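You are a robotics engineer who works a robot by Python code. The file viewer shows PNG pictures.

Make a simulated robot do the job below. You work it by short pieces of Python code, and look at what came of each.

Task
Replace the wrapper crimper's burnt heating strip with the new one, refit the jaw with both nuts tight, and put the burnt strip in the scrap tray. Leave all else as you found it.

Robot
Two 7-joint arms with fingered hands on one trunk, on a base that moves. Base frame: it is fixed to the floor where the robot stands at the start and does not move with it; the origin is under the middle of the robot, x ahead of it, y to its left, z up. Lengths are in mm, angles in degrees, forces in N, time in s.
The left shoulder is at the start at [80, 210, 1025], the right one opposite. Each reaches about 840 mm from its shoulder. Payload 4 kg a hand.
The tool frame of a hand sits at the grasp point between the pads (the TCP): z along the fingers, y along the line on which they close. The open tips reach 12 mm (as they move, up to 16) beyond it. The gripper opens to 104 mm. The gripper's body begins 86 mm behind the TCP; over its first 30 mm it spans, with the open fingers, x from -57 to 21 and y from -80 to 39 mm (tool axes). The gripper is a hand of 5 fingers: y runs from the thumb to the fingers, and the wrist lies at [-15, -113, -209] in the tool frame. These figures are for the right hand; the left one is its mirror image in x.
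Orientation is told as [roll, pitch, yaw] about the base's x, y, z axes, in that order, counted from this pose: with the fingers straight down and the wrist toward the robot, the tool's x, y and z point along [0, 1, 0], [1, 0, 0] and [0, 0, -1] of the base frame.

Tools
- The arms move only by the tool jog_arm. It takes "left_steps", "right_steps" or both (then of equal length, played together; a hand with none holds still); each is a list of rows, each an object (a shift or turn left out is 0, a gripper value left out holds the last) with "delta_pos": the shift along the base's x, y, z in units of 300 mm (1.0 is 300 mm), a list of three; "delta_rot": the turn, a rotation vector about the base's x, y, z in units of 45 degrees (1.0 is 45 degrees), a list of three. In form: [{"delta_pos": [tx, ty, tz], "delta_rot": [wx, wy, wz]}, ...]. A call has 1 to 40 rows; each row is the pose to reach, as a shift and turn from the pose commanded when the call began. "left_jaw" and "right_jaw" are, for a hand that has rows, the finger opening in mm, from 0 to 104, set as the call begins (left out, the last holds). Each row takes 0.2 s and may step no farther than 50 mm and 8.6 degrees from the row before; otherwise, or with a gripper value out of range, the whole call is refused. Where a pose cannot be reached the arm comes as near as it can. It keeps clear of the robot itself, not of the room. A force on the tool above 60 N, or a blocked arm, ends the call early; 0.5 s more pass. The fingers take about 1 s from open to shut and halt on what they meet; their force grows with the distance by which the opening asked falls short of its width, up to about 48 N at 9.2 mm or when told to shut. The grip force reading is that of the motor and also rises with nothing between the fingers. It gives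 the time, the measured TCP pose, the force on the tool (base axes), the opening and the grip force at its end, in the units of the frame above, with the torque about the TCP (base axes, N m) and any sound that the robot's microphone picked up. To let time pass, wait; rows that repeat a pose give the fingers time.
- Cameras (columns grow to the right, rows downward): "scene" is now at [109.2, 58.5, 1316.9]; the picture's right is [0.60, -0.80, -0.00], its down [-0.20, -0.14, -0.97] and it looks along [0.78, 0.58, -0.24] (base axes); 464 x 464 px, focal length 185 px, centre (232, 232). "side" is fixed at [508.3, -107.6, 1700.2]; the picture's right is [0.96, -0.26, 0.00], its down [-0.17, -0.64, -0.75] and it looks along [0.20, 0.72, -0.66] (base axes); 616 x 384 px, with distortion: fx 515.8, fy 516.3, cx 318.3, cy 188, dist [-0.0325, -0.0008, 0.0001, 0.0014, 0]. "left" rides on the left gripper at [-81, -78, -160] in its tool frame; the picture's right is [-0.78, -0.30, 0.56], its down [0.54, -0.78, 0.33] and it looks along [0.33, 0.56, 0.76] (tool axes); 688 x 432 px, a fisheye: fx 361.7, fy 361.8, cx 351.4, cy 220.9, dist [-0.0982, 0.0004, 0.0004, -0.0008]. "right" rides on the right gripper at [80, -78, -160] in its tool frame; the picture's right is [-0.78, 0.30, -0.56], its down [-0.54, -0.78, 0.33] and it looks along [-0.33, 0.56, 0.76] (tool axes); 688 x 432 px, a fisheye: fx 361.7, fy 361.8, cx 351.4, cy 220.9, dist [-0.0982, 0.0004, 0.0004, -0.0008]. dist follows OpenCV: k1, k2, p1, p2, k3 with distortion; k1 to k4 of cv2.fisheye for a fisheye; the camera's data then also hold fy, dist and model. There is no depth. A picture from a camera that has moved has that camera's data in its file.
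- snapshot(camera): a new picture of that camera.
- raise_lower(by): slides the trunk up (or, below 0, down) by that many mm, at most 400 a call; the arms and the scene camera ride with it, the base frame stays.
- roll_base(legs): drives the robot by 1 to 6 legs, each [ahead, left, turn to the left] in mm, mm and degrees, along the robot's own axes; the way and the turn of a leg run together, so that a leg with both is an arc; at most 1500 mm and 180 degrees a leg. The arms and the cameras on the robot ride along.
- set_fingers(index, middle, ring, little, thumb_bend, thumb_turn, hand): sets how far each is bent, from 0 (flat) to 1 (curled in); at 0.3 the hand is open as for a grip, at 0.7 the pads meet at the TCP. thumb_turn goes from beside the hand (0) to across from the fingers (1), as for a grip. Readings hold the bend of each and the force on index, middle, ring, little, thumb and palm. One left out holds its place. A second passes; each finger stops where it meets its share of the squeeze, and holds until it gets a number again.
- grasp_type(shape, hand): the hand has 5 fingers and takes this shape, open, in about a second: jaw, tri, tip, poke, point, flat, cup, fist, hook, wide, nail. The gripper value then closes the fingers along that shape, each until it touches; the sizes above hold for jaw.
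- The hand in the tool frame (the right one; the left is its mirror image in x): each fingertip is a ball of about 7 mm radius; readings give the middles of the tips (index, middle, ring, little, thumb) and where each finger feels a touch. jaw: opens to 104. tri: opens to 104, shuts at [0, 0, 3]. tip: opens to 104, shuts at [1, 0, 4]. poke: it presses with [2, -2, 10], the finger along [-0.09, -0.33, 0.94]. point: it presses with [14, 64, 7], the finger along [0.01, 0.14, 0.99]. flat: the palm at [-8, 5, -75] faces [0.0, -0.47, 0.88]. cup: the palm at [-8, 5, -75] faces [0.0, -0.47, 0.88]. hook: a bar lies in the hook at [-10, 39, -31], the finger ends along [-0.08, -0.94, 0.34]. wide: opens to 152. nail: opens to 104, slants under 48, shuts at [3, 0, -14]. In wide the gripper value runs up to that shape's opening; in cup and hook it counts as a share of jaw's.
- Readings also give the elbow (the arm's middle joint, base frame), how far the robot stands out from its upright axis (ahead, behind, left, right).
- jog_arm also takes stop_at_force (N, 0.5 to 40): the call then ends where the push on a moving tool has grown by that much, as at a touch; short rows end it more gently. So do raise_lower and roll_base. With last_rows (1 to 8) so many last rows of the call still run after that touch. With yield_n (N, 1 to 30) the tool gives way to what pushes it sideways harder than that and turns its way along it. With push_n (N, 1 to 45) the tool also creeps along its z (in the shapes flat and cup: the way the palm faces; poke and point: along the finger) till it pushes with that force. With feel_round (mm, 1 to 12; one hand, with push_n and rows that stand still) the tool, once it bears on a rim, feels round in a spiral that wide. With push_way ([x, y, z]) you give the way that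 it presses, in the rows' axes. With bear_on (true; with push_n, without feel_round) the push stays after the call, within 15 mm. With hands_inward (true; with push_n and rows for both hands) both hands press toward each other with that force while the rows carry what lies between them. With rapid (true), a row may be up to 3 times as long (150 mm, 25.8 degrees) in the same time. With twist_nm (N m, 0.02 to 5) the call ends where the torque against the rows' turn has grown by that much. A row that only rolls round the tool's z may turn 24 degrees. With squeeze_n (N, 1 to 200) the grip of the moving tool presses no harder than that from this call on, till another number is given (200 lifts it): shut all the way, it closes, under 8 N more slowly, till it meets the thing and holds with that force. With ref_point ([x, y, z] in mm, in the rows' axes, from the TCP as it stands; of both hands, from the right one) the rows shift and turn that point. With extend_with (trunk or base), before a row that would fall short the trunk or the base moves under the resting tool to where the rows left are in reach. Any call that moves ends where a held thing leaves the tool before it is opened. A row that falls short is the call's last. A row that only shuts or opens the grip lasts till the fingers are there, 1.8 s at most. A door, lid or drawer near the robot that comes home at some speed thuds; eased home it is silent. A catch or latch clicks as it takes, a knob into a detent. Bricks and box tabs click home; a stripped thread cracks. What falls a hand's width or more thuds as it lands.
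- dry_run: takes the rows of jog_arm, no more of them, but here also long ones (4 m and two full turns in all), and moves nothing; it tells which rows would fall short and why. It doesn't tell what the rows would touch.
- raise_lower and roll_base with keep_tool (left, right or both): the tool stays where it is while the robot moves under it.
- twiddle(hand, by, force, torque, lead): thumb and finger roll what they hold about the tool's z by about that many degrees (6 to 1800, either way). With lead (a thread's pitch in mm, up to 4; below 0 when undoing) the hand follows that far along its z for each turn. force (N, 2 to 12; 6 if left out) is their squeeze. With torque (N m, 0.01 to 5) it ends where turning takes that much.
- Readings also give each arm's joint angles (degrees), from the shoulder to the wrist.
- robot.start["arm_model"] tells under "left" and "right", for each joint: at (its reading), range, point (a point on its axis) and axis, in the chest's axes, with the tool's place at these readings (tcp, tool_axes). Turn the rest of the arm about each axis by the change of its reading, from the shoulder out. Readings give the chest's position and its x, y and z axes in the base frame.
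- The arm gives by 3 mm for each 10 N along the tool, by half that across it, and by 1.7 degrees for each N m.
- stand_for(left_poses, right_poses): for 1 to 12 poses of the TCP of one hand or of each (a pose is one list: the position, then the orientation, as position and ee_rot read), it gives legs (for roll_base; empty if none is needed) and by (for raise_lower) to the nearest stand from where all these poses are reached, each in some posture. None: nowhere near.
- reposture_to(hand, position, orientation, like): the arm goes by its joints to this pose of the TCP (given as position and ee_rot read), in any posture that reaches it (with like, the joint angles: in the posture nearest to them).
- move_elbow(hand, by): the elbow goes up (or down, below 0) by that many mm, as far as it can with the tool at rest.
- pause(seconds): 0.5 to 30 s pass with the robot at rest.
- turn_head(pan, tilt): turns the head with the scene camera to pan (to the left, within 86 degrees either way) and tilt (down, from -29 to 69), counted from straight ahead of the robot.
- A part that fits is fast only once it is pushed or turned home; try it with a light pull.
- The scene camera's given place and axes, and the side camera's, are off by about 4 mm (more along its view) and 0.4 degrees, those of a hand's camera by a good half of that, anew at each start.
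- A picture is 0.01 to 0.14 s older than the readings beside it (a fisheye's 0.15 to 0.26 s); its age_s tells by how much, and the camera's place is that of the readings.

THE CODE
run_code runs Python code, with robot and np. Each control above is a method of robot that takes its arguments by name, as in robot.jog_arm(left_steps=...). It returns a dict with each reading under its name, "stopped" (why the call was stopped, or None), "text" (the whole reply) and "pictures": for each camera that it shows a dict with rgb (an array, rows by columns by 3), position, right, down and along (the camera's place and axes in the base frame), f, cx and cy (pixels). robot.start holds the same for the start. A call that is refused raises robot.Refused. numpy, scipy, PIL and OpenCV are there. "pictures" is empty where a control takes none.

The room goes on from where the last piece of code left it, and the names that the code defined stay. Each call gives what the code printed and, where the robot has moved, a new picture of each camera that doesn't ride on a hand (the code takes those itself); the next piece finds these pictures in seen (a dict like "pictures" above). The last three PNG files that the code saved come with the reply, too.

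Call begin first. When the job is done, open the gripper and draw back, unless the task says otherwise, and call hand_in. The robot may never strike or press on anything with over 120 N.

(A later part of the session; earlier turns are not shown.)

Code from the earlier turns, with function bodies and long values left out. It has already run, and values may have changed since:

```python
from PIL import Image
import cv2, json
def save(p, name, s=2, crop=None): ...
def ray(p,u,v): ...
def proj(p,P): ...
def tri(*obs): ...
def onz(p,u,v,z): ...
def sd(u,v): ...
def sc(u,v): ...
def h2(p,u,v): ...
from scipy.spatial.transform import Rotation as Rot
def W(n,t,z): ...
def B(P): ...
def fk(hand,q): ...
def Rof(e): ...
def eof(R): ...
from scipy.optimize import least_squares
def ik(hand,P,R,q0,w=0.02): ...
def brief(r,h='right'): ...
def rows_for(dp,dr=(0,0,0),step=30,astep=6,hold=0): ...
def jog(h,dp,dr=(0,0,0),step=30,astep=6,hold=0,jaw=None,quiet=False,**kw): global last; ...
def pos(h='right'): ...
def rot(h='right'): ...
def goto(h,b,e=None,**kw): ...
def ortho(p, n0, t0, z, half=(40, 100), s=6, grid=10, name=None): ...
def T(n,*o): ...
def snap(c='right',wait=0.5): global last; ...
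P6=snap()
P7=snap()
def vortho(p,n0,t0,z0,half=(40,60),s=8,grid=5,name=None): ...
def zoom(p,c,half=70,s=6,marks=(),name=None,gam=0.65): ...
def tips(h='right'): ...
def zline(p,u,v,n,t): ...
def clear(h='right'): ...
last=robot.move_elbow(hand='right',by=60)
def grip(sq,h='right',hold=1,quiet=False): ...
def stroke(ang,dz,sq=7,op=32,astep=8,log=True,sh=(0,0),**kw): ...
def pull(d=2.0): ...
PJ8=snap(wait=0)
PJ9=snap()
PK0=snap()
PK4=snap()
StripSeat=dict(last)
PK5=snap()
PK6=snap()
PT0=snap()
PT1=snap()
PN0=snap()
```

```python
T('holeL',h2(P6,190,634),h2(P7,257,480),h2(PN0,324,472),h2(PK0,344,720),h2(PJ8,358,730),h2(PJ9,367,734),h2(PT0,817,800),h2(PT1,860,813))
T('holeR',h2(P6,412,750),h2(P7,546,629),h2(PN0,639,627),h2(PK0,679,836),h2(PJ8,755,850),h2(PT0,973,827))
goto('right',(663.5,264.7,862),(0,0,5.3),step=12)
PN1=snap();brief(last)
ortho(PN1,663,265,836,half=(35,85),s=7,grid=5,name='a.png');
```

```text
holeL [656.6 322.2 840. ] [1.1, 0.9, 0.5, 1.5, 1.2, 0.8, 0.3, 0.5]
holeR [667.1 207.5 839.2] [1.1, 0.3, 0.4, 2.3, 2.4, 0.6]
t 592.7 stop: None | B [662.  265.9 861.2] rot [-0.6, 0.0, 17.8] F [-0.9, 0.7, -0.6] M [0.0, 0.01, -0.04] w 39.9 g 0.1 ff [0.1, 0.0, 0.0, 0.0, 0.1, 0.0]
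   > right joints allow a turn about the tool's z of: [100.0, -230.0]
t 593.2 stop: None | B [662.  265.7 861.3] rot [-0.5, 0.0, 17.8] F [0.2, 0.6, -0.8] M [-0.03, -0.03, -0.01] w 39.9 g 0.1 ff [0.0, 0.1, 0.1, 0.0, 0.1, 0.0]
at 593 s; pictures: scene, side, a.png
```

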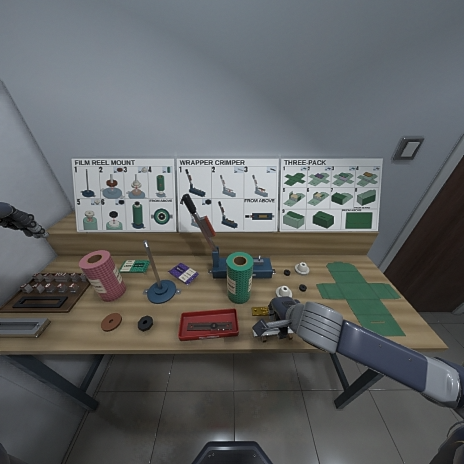

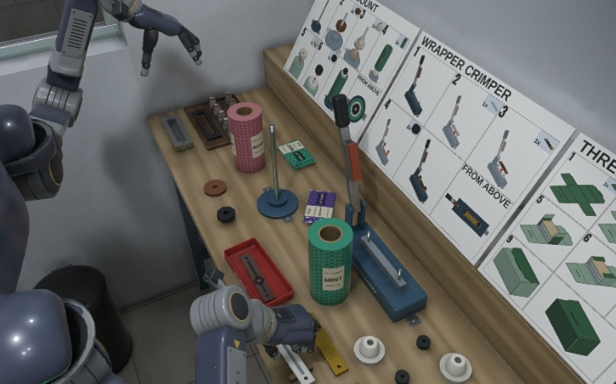

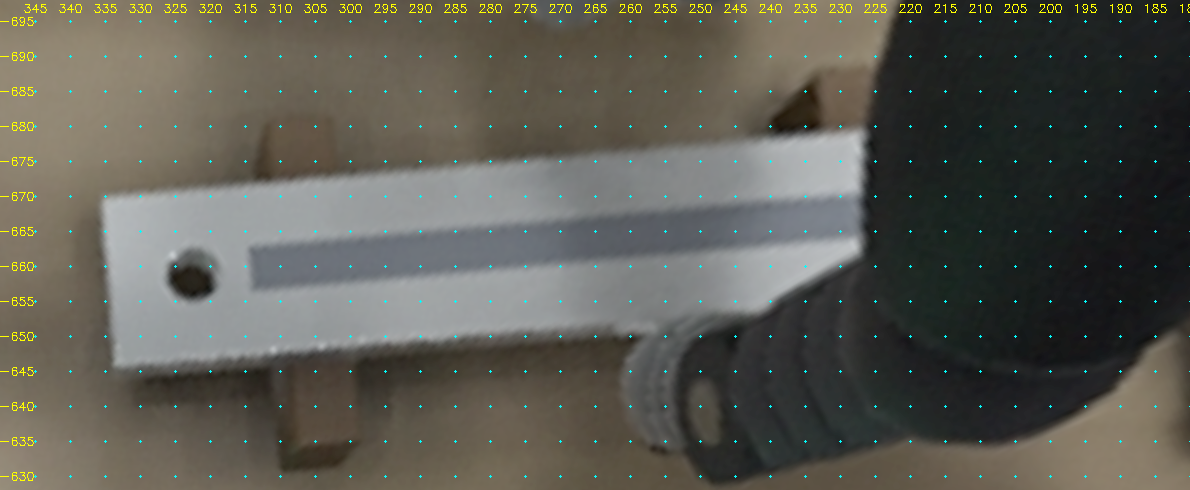

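```python
def camtool(p,r):
    R=Rof(r['right_ee_rot']);x=np.array(r['right_position'])
    q=dict(p);q['position']=R.T@(p['position']-x)
    for k in ('right','down','along'): q[k]=R.T@p[k]
    return q
CT=camtool(PN1,last);print(CT['position'],CT['right'],CT['along'])
q=camtool(PK4,StripSeat);print(q['position'],q['right'],q['along'])
for k in ('position','right','down','along'): CT[k]=(CT[k]+q[k])/2
def tp(p):
    q=dict(CT);q['rgb']=p['rgb'];return q
def tortho(p,z,x0=20,y0=0,half=(22,60),s=10,grid=5,name=None,gam=0.7):
    # up = +y tool, left = +x tool
    H=int(2*half[0]*s);Wd=int(2*half[1]*s)
    yy=y0+half[0]-(np.arange(H)+.5)/s;xx=x0+half[1]-(np.arange(Wd)+.5)/s
    Y,X=np.meshgrid(yy,xx,indexing='ij')
    P=np.stack([X,Y,np.full_like(X,z)],-1)
    uv=proj(CT,P.reshape(-1,3)).reshape(H,Wd,2).astype(np.float32)
    im=cv2.remap(p['rgb'],uv[...,0],uv[...,1],cv2.INTER_CUBIC)
    im=(255*(im/255.)**gam).astype(np.uint8)
    if grid:
        for y in np.arange(np.ceil((y0-half[0])/grid)*grid,y0+half[0],grid):
            py=int((y0+half[0]-y)*s);cv2.putText(im,str(int(y)),(2,py+4),0,0.4,(255,255,0),1)
            for x in np.arange(np.ceil((x0-half[1])/grid)*grid,x0+half[1],grid):
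                px=int((x0+half[1]-x)*s);cv2.circle(im,(px,py),1,(255,0,0),-1)
                cv2.putText(im,str(int(x)),(px-8,12),0,0.4,(255,255,0),1)
    if name: Image.fromarray(im).save(name)
    return im
goto('right',(662.6,265,840.5),(0,0,5.2),step=4,stop_at_force=2.5)
PN2=snap();brief(last)
Image.fromarray(np.vstack([tortho(p,1.2) for p in (PK4,PN2)])).save('a.png')
```

```text
[  80.4131254   -77.18549013 -160.60784345] [-0.77659821  0.2959579  -0.55614416] [-0.33346608  0.55584182  0.761539  ]
[  78.63327461  -78.84392486 -160.15237631] [-0.7781052   0.29653672 -0.55381912] [-0.33083147  0.55603831  0.76242281]
t 594.8 stop: None | B [664.5 264.5 840.7] rot [-0.1, 0.1, 17.3] F [-1.0, -0.2, -0.1] M [-0.04, 0.0, 0.0] w 39.9 g 0.1 ff [0.0, 0.0, 0.0, 0.0, 0.0, 0.0]
   > right joints allow a turn about the tool's z of: [40.0, -230.0]
t 595.3 stop: None | B [664.5 264.7 840.9] rot [0.0, 0.1, 17.3] F [-0.1, 0.5, 0.6] M [0.01, 0.01, 0.02] w 39.9 g 0.1 ff [0.0, 0.0, 0.0, 0.0, 0.0, 0.0]
at 595 s; pictures: scene, side, a.png
```

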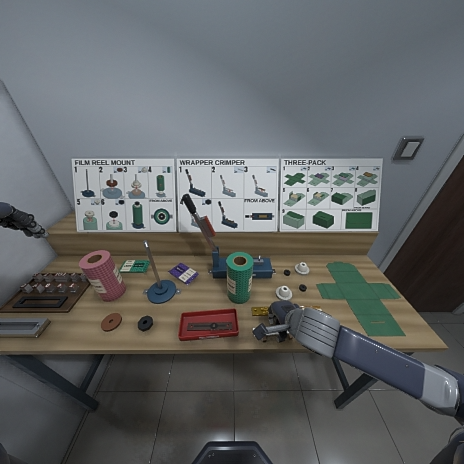

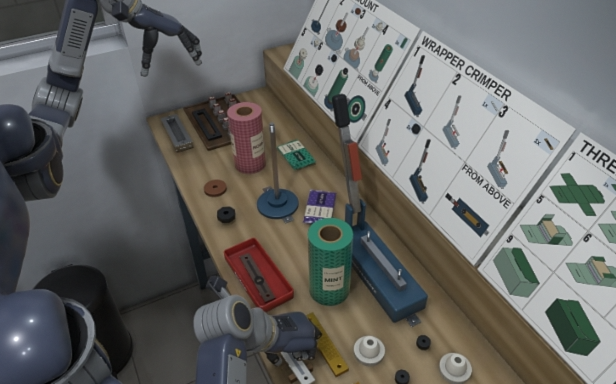

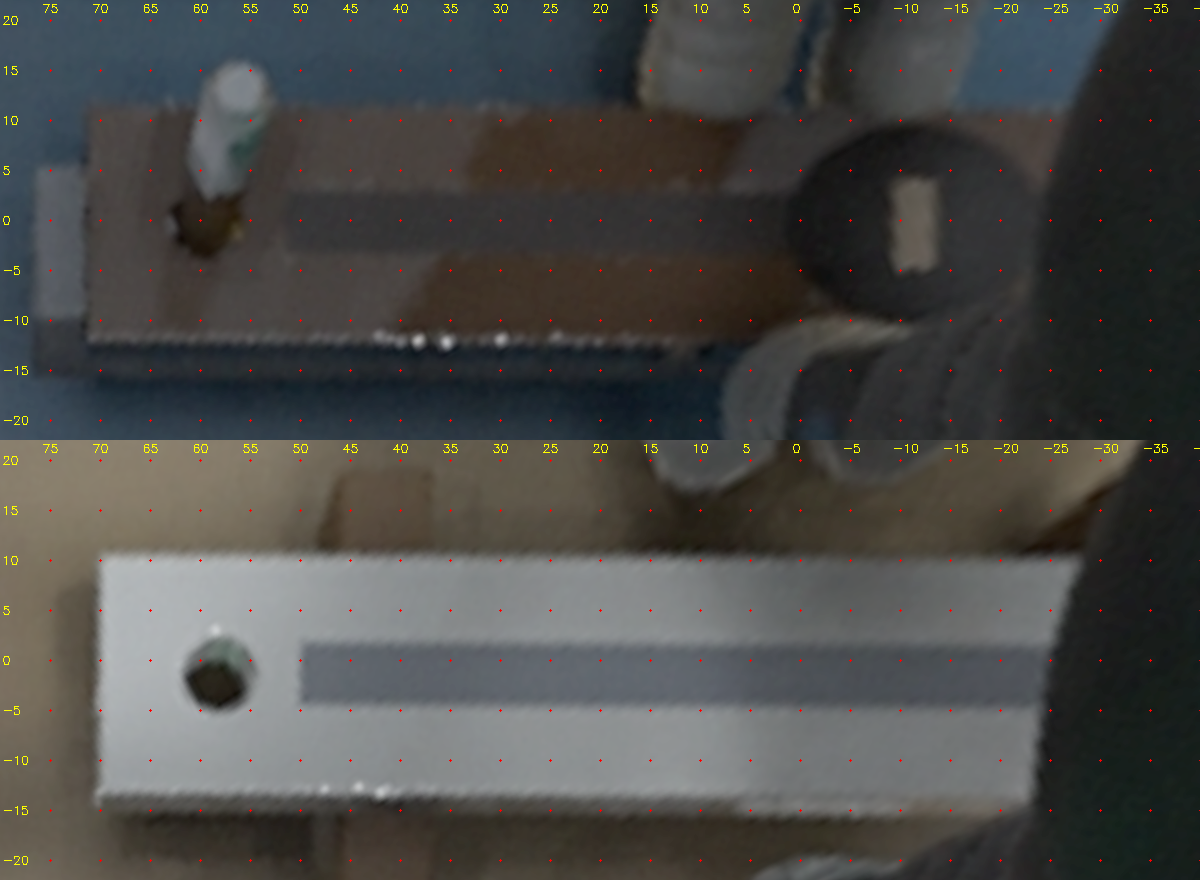

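```python
jog('right',rot()@np.array([-1.0,-0.5,0.7]),hold=2)
grip(8,hold=6);print(last['right_fingertips'])
PN3=snap();brief(last)
jog('right',(0,0,24),step=4)
PN4=snap();brief(last)
Image.fromarray(np.vstack([tortho(p,1.2) for p in (PK6,PN3,PN4)])).save('a.png')
```

```text
t 596.0 stop: None | B [664.4 264.2 840.5] rot [0.0, 0.1, 17.3] F [0.0, 0.2, 0.1] M [0.0, 0.01, -0.01] w 39.9 g 0.0 ff [0.0, 0.1, 0.0, 0.0, 0.0, 0.0]
   > right joints allow a turn about the tool's z of: [40.0, -230.0]
t 598.4 stop: None | B [664.4 264.3 840.5] rot [0.0, 0.1, 17.3] F [0.0, -0.6, -0.2] M [0.02, 0.01, 0.01] w 18.3 g 8.1 ff [4.8, 3.4, 0.0, 0.0, 8.2, 0.0]
   > right joints allow a turn about the tool's z of: [40.0, -230.0]
[[8.8, 15.0, 4.3], [-8.9, 16.5, 4.2], [-24.5, -6.2, -63.7], [-36.5, -6.7, -68.9], [-0.3, -19.3, 2.9]]
t 598.9 stop: None | B [664.4 264.2 840.5] rot [0.0, 0.1, 17.3] F [-0.5, -0.7, -0.5] M [0.0, -0.03, 0.02] w 18.2 g 7.9 ff [4.8, 3.3, 0.1, 0.0, 8.3, 0.1]
t 600.6 stop: None | B [665.5 264.1 865.4] rot [0.0, 0.1, 17.3] F [0.4, 0.9, -0.8] M [0.01, -0.02, 0.06] w 18.2 g 8.0 ff [4.8, 3.3, 0.1, 0.1, 8.2, 0.2]
   > right joints allow a turn about the tool's z of: [100.0, -230.0]
t 601.1 stop: None | B [664.6 265.2 864. ] rot [0.0, 0.1, 17.3] F [0.0, -0.7, -0.9] M [-0.02, -0.02, 0.02] w 17.0 g 7.8 ff [5.3, 2.7, 0.0, 0.0, 8.0, 0.1]
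at 601 s; pictures: scene, side, a.png
```

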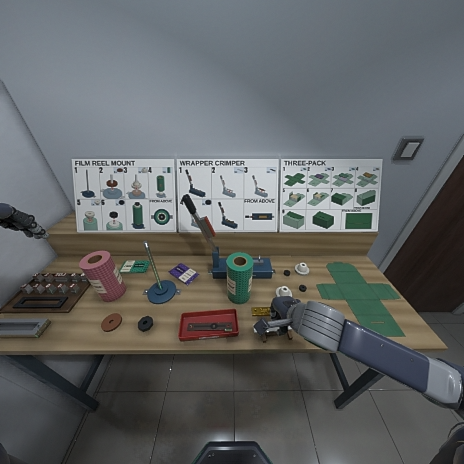

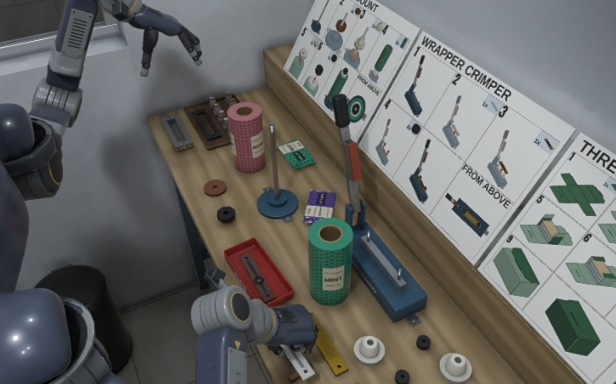

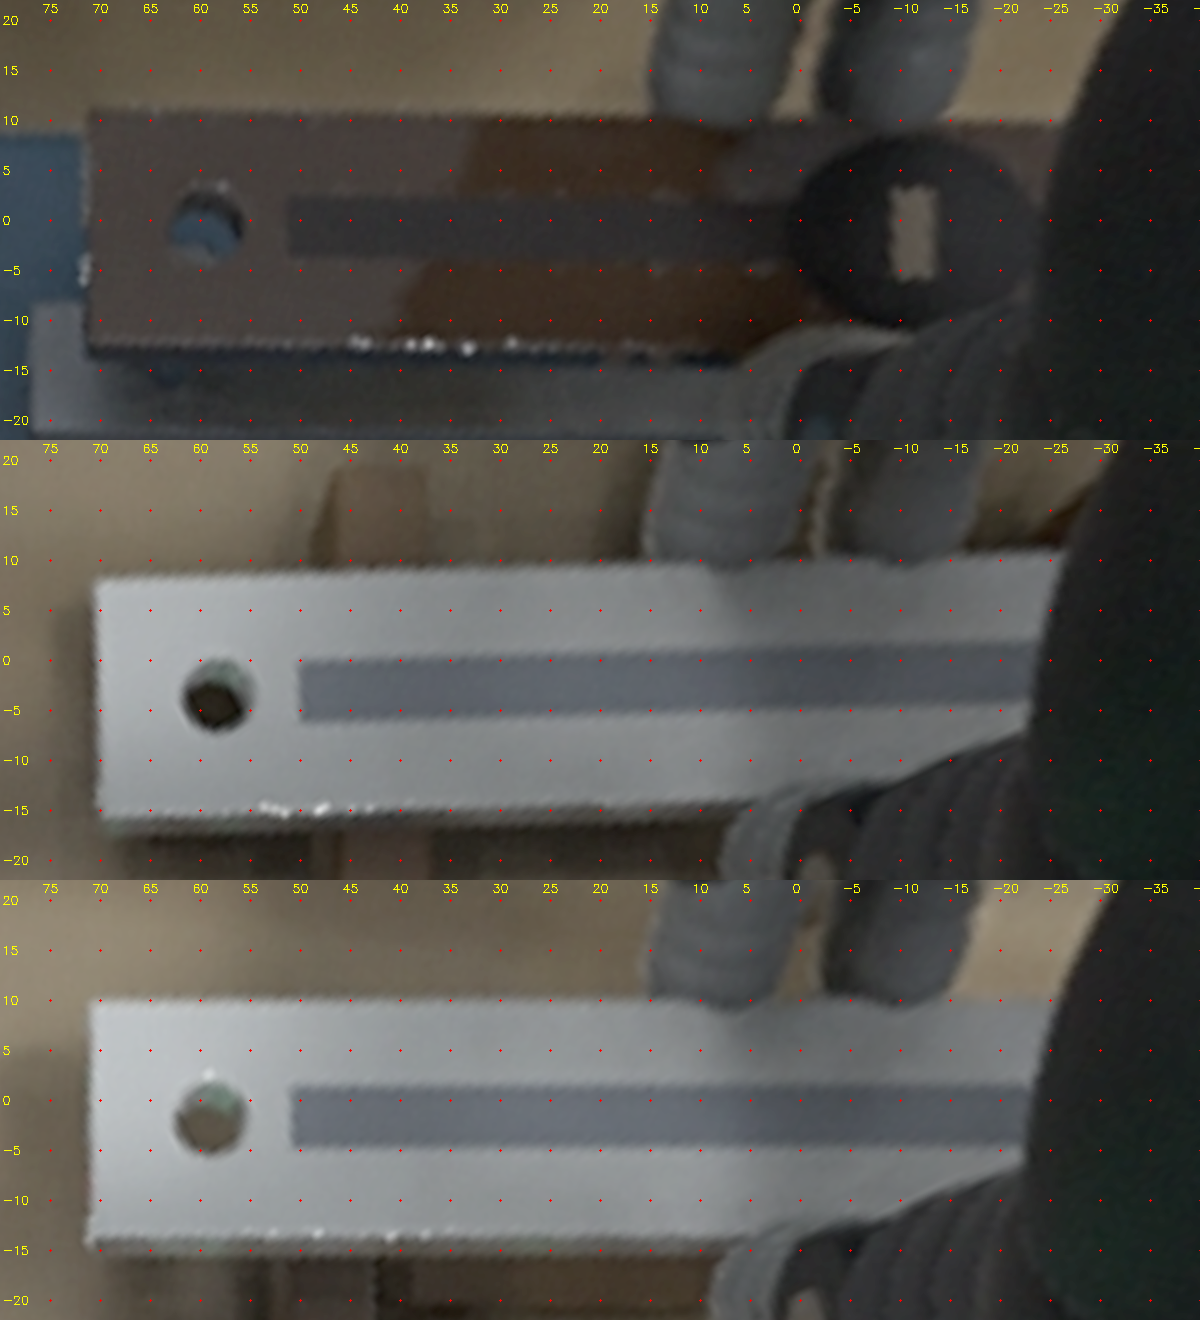

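```python
for b in [(690,240,895),(905,240,935),(917,345.5,935)]:
    goto('right',b,(0,0,0),step=30)
    if last['stopped']: break
goto('right',(917.5,345.5,926),(0,0,0),step=5)
PN5=snap();brief(last)
Image.fromarray(np.vstack([tortho(p,1.2,y0=-8,half=(28,60)) for p in (PK6,PN5)])).save('a.png')
save(PN5,'b.png',2)
```

```text
t 602.0 stop: None | B [688.6 240.  896.2] rot [0.5, -0.2, 11.7] F [-0.3, -0.4, -0.9] M [-0.01, -0.02, 0.0] w 17.0 g 8.1 ff [5.3, 2.7, 0.0, 0.0, 8.0, 0.0]
   > right joints allow a turn about the tool's z of: [100.0, -230.0]
t 604.0 stop: None | B [906.3 240.2 933.7] rot [-0.3, 0.4, 12.2] F [-0.6, -1.0, -0.9] M [-0.01, 0.02, 0.0] w 19.0 g 8.1 ff [5.2, 3.1, 0.1, 0.0, 8.2, 0.0]
   > right joints allow a turn about the tool's z of: [100.0, -90.0]
t 605.3 stop: None | B [916.9 342.  933.7] rot [-0.2, -0.1, 12.2] F [0.7, -0.5, -0.4] M [0.01, -0.02, -0.02] w 17.4 g 8.1 ff [4.8, 3.0, 0.1, 0.1, 7.7, 0.0]
   > right joints allow a turn about the tool's z of: [70.0, -90.0]
t 606.4 stop: None | B [917.8 348.6 928.2] rot [0.3, -0.1, 11.6] F [-0.5, 1.0, 0.2] M [-0.01, -0.02, -0.04] w 16.2 g 8.2 ff [5.0, 2.9, 0.0, 0.0, 8.1, 0.0]
   > right joints allow a turn about the tool's z of: [70.0, -90.0]
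t 606.9 stop: None | B [918.  348.3 928.4] rot [0.3, -0.1, 11.6] F [0.9, 0.1, -0.6] M [-0.02, -0.01, 0.01] w 16.2 g 8.7 ff [5.0, 3.0, 0.1, 0.0, 8.3, 0.0]
at 607 s; pictures: scene, side, a.png, b.png
```

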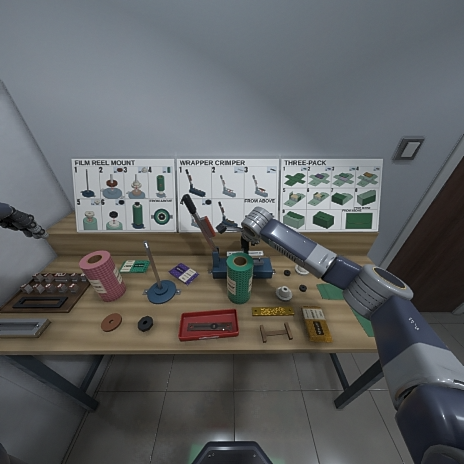

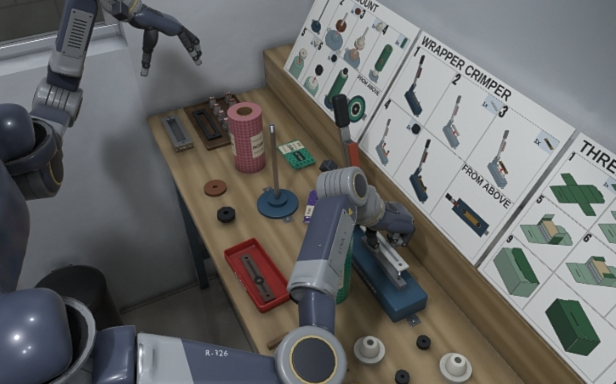

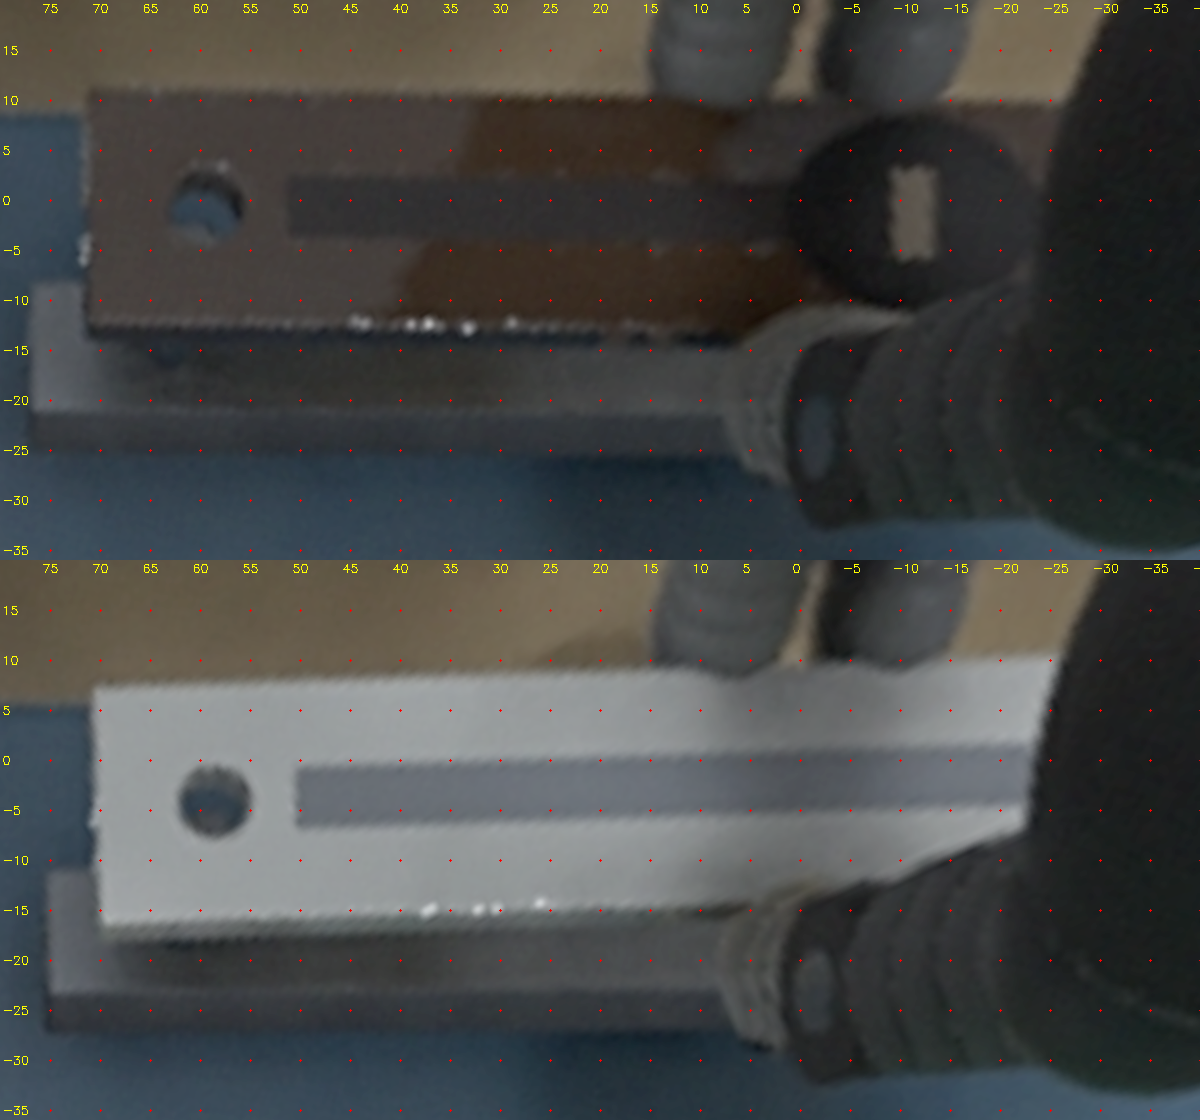

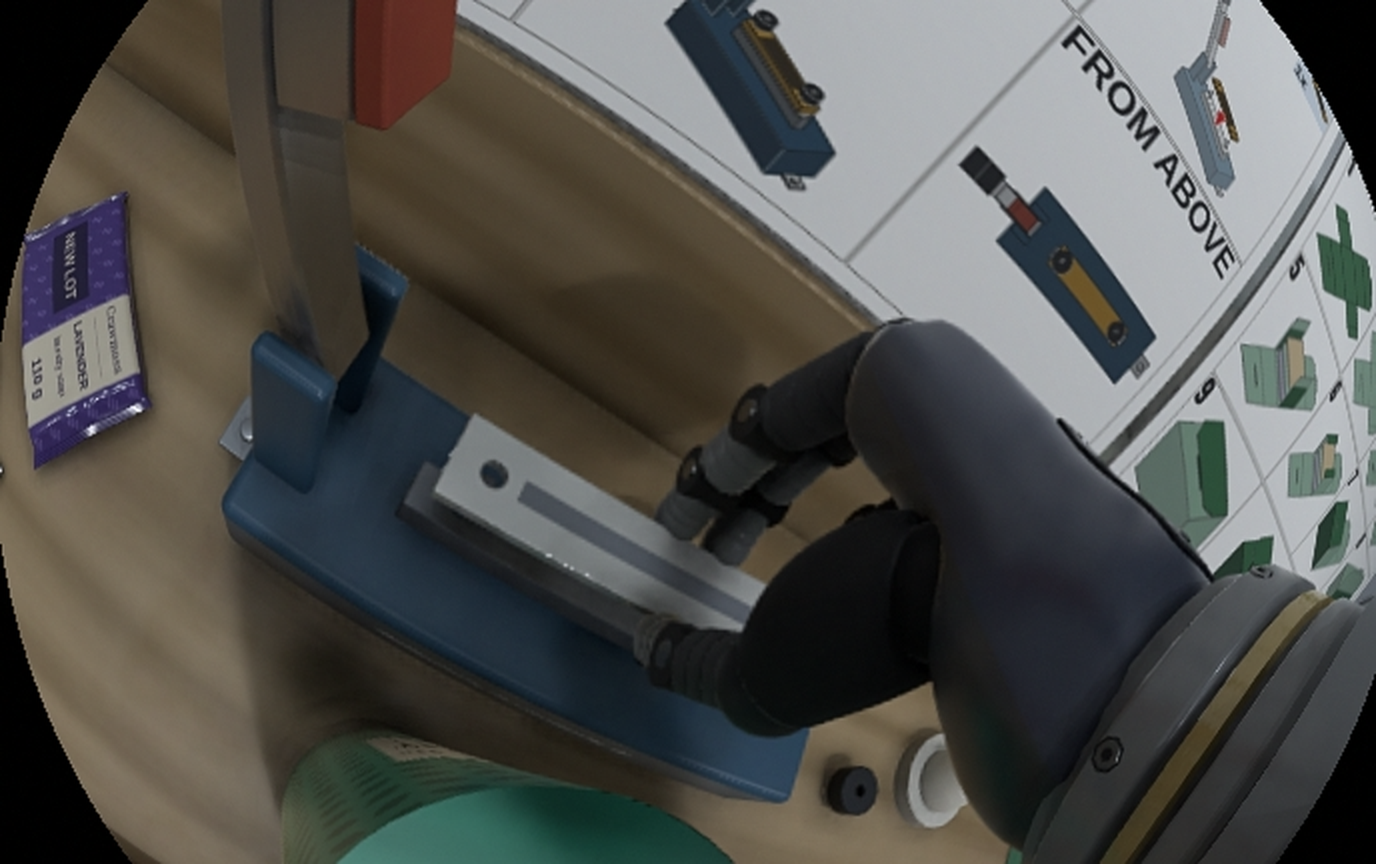

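```python
from scipy.ndimage import map_coordinates, gaussian_filter
def edgefit(p,segs,x0,free=range(6),iters=4,search=(2.5,1.5,1.0,1.0),chan=None,prior=None,cam=None):
    # segs: list of (P(n,3), N(n,3), sign) model points, normals; pose x=(tx,ty,tz,rx,ry,rz deg) in tool frame
    cam=cam or CT
    g=(p['rgb'].astype(float)@(chan if chan is not None else np.ones(3)/3))
    P=np.vstack([s[0] for s in segs]);N=np.vstack([s[1] for s in segs]);sg=np.concatenate([np.full(len(s[0]),s[2]) for s in segs])
    sid=np.concatenate([np.full(len(s[0]),i) for i,s in enumerate(segs)])
    x=np.array(x0,float);free=list(free)
    def tf(x,Q): return Rot.from_rotvec(x[3:],degrees=True).apply(Q)+x[:3]
    for it in range(iters):
        ds=np.arange(-search[it]-1,search[it]+1.01,0.1)
        Q=P[:,None]+ds[None,:,None]*N[:,None]
        uv=proj(cam,tf(x,Q.reshape(-1,3))).reshape(len(P),len(ds),2)
        pr=map_coordinates(g,[uv[...,1],uv[...,0]],order=3)
        gr=np.gradient(gaussian_filter(pr,(0,2.5)),axis=1)*sg[:,None];gr[:,:10]=0;gr[:,-10:]=0
        k=gr.argmax(1);i=np.arange(len(P));a,b,c=gr[i,k-1],gr[i,k],gr[i,np.minimum(k+1,len(ds)-1)]
        off=ds[k]+0.1*np.clip(0.5*(a-c)/np.minimum(a-2*b+c,-1e-9),-1,1)
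        obs=proj(cam,tf(x,P+off[:,None]*N))
        Tn=np.cross(N,[0,0,1.]);tt=proj(cam,tf(x,P+0.5*Tn))-proj(cam,tf(x,P-0.5*Tn));nn=np.stack([-tt[:,1],tt[:,0]],1);nn/=np.linalg.norm(nn,axis=1)[:,None]
        def f(y):
            xx=x.copy();xx[free]=y
            r=((proj(cam,tf(xx,P))-obs)*nn).sum(1)
            return r if prior is None else np.r_[r,(xx-np.array(prior[0]))*np.array(prior[1])]
        s=least_squares(f,x[free],loss='soft_l1',f_scale=0.3);x[free]=s.x
    offs=[round(float(np.median(off[sid==j])),2) for j in range(len(segs))]
    return x,round(float(np.median(abs(s.fun))),3),offs
def seg(a,b,n,sign,z=0):
    a=np.r_[a,z] if len(a)==2 else np.array(a);b=np.r_[b,z] if len(b)==2 else np.array(b)
    k=int(np.linalg.norm(b-a)/0.7)+2
    return (np.linspace(a,b,k).astype(float),np.tile(np.r_[n,0.],(k,1)),sign)
def strip_model(hw=12,rw=3,e=70,re=50):
    return [seg((e,-10),(e,10),(1,0),-1),seg((68,hw),(17,hw),(0,1),-1),seg((48,rw),(-19,rw),(0,1),1),seg((48,-rw),(-19,-rw),(0,-1),1),seg((re,-2),(re,2),(1,0),1),seg((-17,hw),(-23,hw),(0,1),-1),seg((68,-hw),(10,-hw),(0,-1),-1)]
np.set_printoptions(precision=2,suppress=True)
for nme,p,x0 in [('N2',PN2,(0,-1.3,1.2,0,0,0)),('N3',PN3,(0,-1.8,1.2,0,0,-1.6)),('N4',PN4,(1,-1.5,1.2,0,0,0)),('N5',PN5,(0.5,-2.4,1.2,0,0,-1.6))]:
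    print(nme,edgefit(p,strip_model()[:6],x0,free=[0,1,5]))
    print('  ',edgefit(p,strip_model()[:6],x0,free=[0,1,2,4,5]))
```

```text
N2 (array([ 0.02, -1.64,  1.2 ,  0.  ,  0.  ,  0.15]), 0.198, [-0.02, -0.1, 0.19, 0.06, -0.05, -0.2])
   (array([-0.04, -1.57,  1.35,  0.  , -0.65,  0.49]), 0.191, [0.02, -0.08, 0.18, 0.07, -0.12, -0.19])
N3 (array([ 0.2 , -1.86,  1.2 ,  0.  ,  0.  , -1.68]), 0.194, [-0.0, -0.08, 0.2, 0.07, -0.04, -0.16])
   (array([ 0.16, -2.24,  0.36,  0.  , -1.44, -1.  ]), 0.191, [0.03, -0.08, 0.18, 0.08, -0.07, -0.24])
N4 (array([ 0.89, -1.59,  1.2 ,  0.  ,  0.  , -0.4 ]), 0.226, [-0.01, -0.16, 0.18, 0.05, 0.03, 0.78])
   (array([ 0.79, -1.86,  0.64,  0.  , -2.51,  0.86]), 0.207, [0.04, -0.12, 0.16, 0.05, -0.12, 0.74])
N5 (array([ 0.45, -2.21,  1.2 ,  0.  ,  0.  , -2.05]), 0.229, [-0.04, -0.17, 0.21, 0.01, 0.02, -0.48])
   (array([ 0.25, -1.43,  2.9 ,  0.  , -0.57, -1.69]), 0.211, [0.01, -0.09, 0.2, 0.08, -0.17, -0.28])
at 607 s; pictures: none, as the robot has not moved
```

```python
def tmove(x,y,z,rz=0,**kw):
    R=rot();return jog('right',R@np.array([x,y,z]),R@np.array([0,0,rz]),**kw)
tmove(-1.05,1.5,9,1.65,step=3,hold=2)
PN6=snap();brief(last)
print(edgefit(PN6,strip_model()[:6],(0.5,-2.2,1.2,0,0,-1.8),free=[0,1,5]))
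def anvil(p,zt):
    # pose of the stud pair's middle, from the anvil's left end and front edges; zt = tool z of anvil top
    segs=[seg((74.8,-7),(74.8,1),(1,0),-1),seg((73,-8.1),(14,-8.1),(0,-1),-1),seg((73,-8.1,17),(14,-8.1,17),(0,-1),1)]
    return segs
for nme,p,z in (('K6',PK6,921.5),('N5',PN5,928.3),('N6',PN6,pos()[2])):
    print(nme,edgefit(p,anvil(p,0)[:2],(0,-1,z-885.5,0,0,0),free=[0,1,5],search=(3,2,1.5,1.5),chan=np.array([1,0,0.])))
Image.fromarray(np.vstack([tortho(p,1.2,y0=-8,half=(28,60)) for p in (PN5,PN6)])).save('a.png')
```

```text
t 608.1 stop: None | B [918.1 346.9 919.1] rot [0.1, 0.1, 10.2] F [0.1, -0.1, 0.0] M [0.03, 0.0, 0.0] w 16.2 g 8.0 ff [5.0, 3.0, 0.1, 0.1, 8.2, 0.0]
   > right joints allow a turn about the tool's z of: [70.0, -90.0]
t 608.6 stop: None | B [918.2 346.8 919.3] rot [0.1, 0.0, 10.2] F [-0.8, -0.1, -0.1] M [0.01, -0.01, 0.01] w 16.2 g 8.0 ff [5.1, 3.0, 0.0, 0.0, 8.0, 0.0]
(array([ 0.45, -2.2 ,  1.2 ,  0.  ,  0.  , -2.04]), 0.247, [-0.03, -0.18, 0.19, 0.02, 0.03, -0.43])
K6 (array([ 1.41, -1.71, 36.  ,  0.  ,  0.  ,  0.5 ]), 0.257, [-0.01, -0.02])
N5 (array([-0.84, -1.07, 42.8 ,  0.  ,  0.  , -0.36]), 0.258, [-0.02, 0.01])
N6 (array([ 0.53, -7.7 , 33.8 ,  0.  ,  0.  , 11.28]), 1.358, [-0.13, -0.3])
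at 609 s; pictures: scene, side, a.png
```

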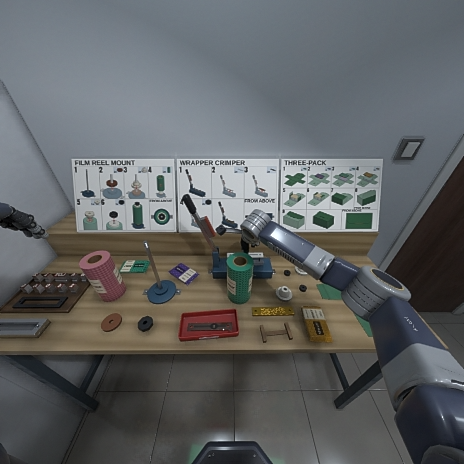

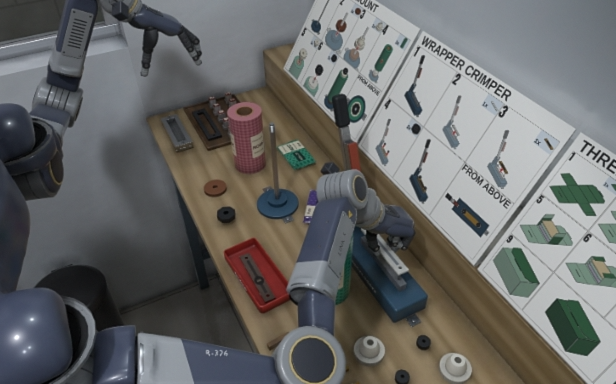

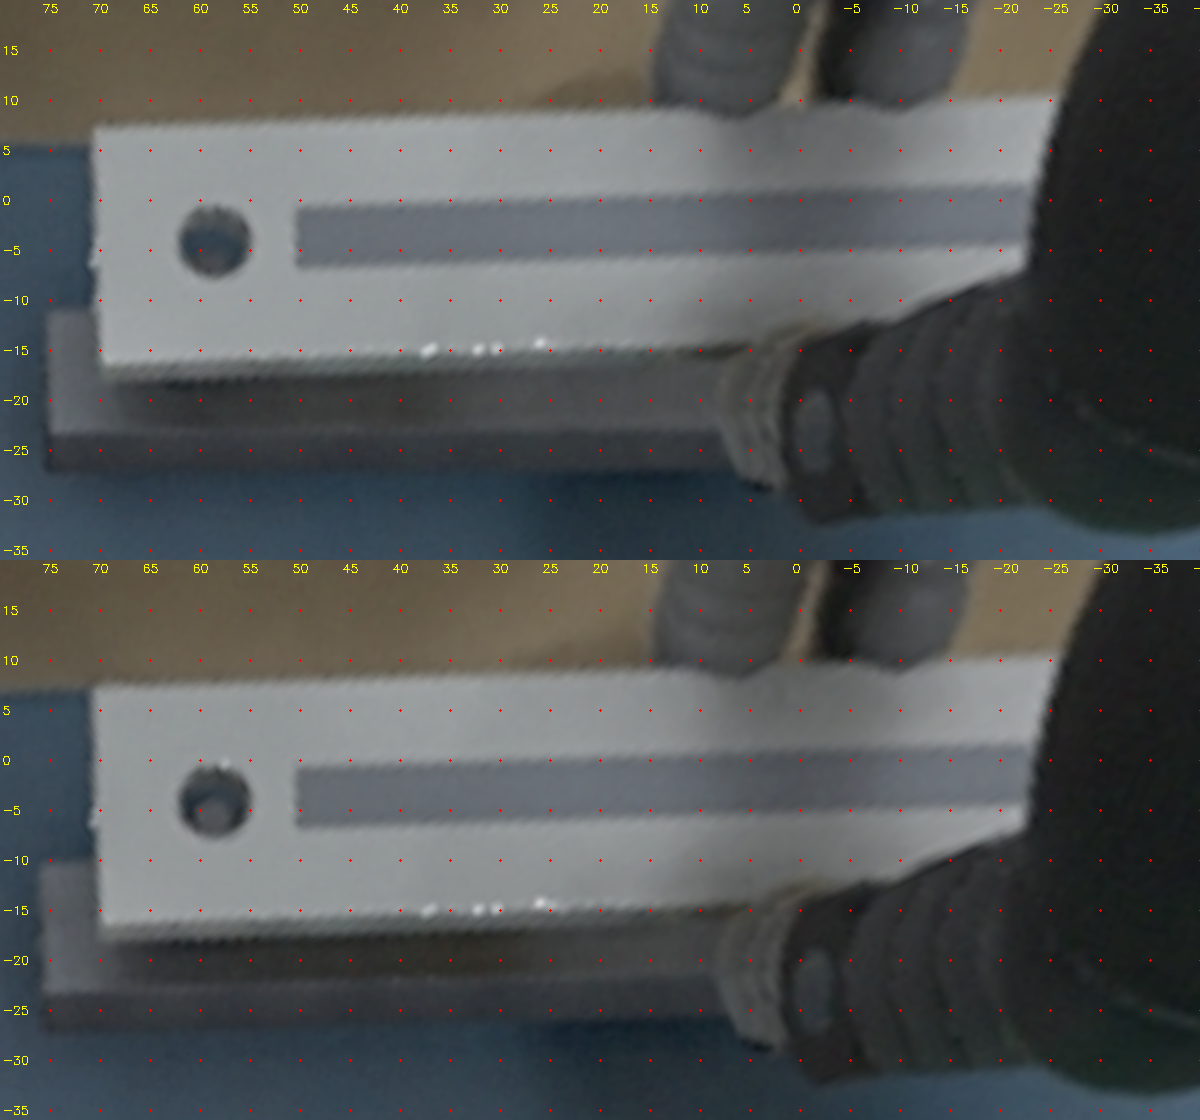

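```python
print(edgefit(PN6,anvil(p,0)[:2],(0,-2,33.7,0,0,-1.8),free=[0,1,5],search=(1.5,1,1,1),chan=np.array([1,0,0.])))
tmove(-0.3,0.3,8,0,step=1,stop_at_force=1.5)
PN7=snap();brief(last)
print(edgefit(PN7,strip_model()[:6],(0.5,-2.2,1.2,0,0,-1.8),free=[0,1,5]))
tortho(PN7,1.2,y0=-8,half=(28,60),name='a.png');
p=snap('side',0);save(p,'b.png',10,(350,220,430,300))
```

```text
(array([ 0.13, -2.84, 33.7 ,  0.  ,  0.  , -1.39]), 0.295, [-0.0, -0.01])
t 610.0 stop: stopped in row 4 (right hand): the force on the tool changed by as much as was asked; the commanded pose now lies on the row's line, as far along as the tool got | B [917.1 346.6 917.4] rot [0.2, 0.2, 9.7] F [0.3, 0.1, 0.1] M [0.05, 0.02, 0.0] w 17.9 g 8.2 ff [5.6, 2.9, 0.1, 0.0, 8.5, 0.1]
   > right joints allow a turn about the tool's z of: [70.0, -90.0]
   > stopped in row 4 (right hand): the force on the tool changed by as much as was asked; the commanded pose now lies on the row's line, as far along as the tool got
t 610.5 stop: None | B [917.1 346.6 917.4] rot [0.2, 0.2, 9.7] F [-0.1, -0.3, -0.3] M [0.02, -0.01, -0.03] w 17.9 g 7.6 ff [5.5, 2.9, 0.1, 0.0, 8.4, 0.0]
(array([ 0.83, -1.83,  1.2 ,  0.  ,  0.  , -0.09]), 0.265, [0.01, -0.21, 0.21, -0.0, -0.06, -0.66])
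at 610 s; pictures: scene, side, a.png, b.png
```

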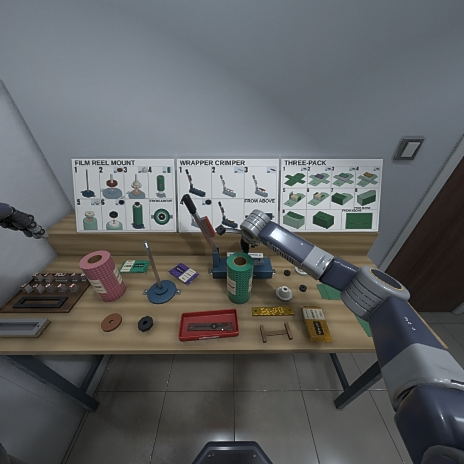

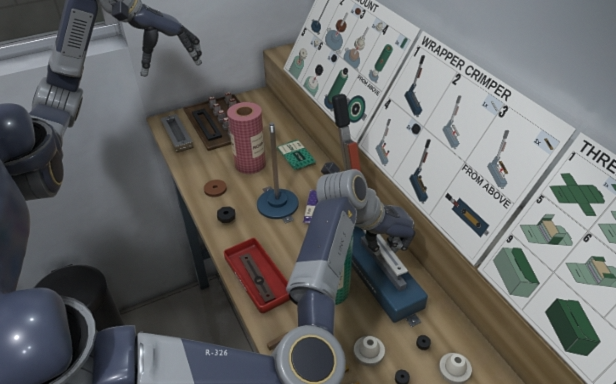

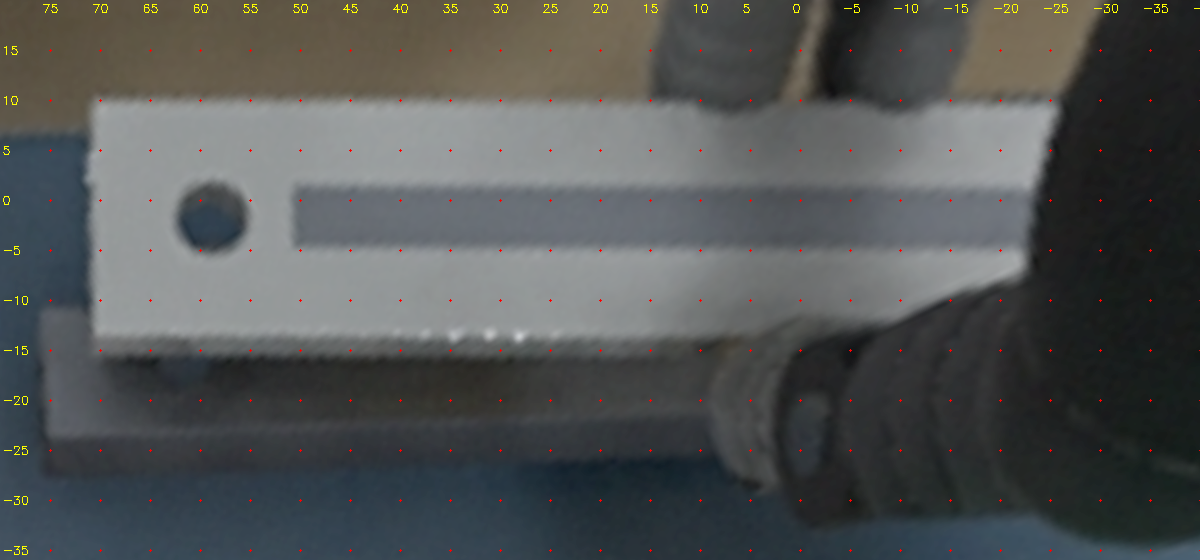

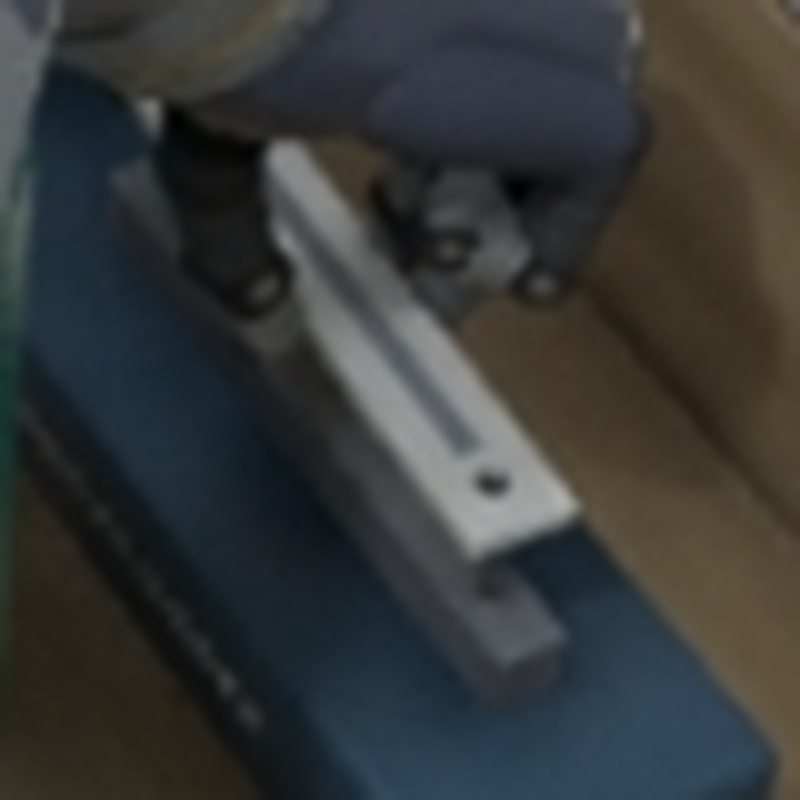

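```python
RED=np.array([1,0,0.])
def both(p,z,sx,ax):
    s,e,_=edgefit(p,strip_model()[:5],sx,free=[0,1,5])
    a0=np.array(ax,float);a0[2]=z-885.5
    a,e2,_=edgefit(p,anvil(p,0)[:2],a0,free=[0,1,5],search=(1.5,1,1,1),chan=RED)
    print('strip',s,e,'anvil',a,e2);return s,a
s,a=both(PN7,917.0,(0.8,-1.8,1.2,0,0,-0.5),(0,-3,0,0,0,-1.7))
d=a-s
tmove(d[0],d[1],0,d[5],hold=2)
PN8=snap(wait=0)
s,a=both(PN8,917.0,(0.8,-1.8,1.2,0,0,-0.8),(0.8,-1.8,0,0,0,-0.2))
d=a-s;print(d)
if abs(d[0])<0.9 and abs(d[1])+abs(d[5])<1.1:
    tmove(0.5*d[0],0.5*d[1],7,0,step=1.5,stop_at_force=2.5)
PN9=snap(wait=0);brief(last)
Image.fromarray(np.vstack([tortho(p,1.2,y0=-8,half=(28,60)) for p in (PN8,PN9)])).save('a.png')
p=snap('side',0);save(p,'b.png',10,(350,220,430,300))
```

```text
strip [ 0.83 -1.8   1.2   0.    0.   -0.14] 0.244 anvil [ 0.02 -3.43 31.5   0.    0.   -1.78] 0.183
t 611.3 stop: None | B [916.8 347.5 917. ] rot [0.1, -0.1, 11.5] F [-0.3, 0.3, -1.1] M [0.0, -0.02, -0.01] w 17.9 g 7.7 ff [5.5, 2.9, 0.1, 0.0, 8.2, 0.1]
   > right joints allow a turn about the tool's z of: [70.0, -90.0]
strip [ 0.97 -1.88  1.2   0.    0.   -0.83] 0.3 anvil [ 1.21 -2.42 31.5   0.    0.    0.01] 0.316
[ 0.24 -0.54 30.3   0.    0.    0.84]
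t 611.3 stop: None | B [916.8 347.5 917. ] rot [0.1, -0.1, 11.5] F [-0.3, 0.3, -1.1] M [0.0, -0.02, -0.01] w 17.9 g 7.7 ff [5.5, 2.9, 0.1, 0.0, 8.2, 0.1]
   > right joints allow a turn about the tool's z of: [70.0, -90.0]
at 611 s; pictures: scene, side, a.png, b.png
```

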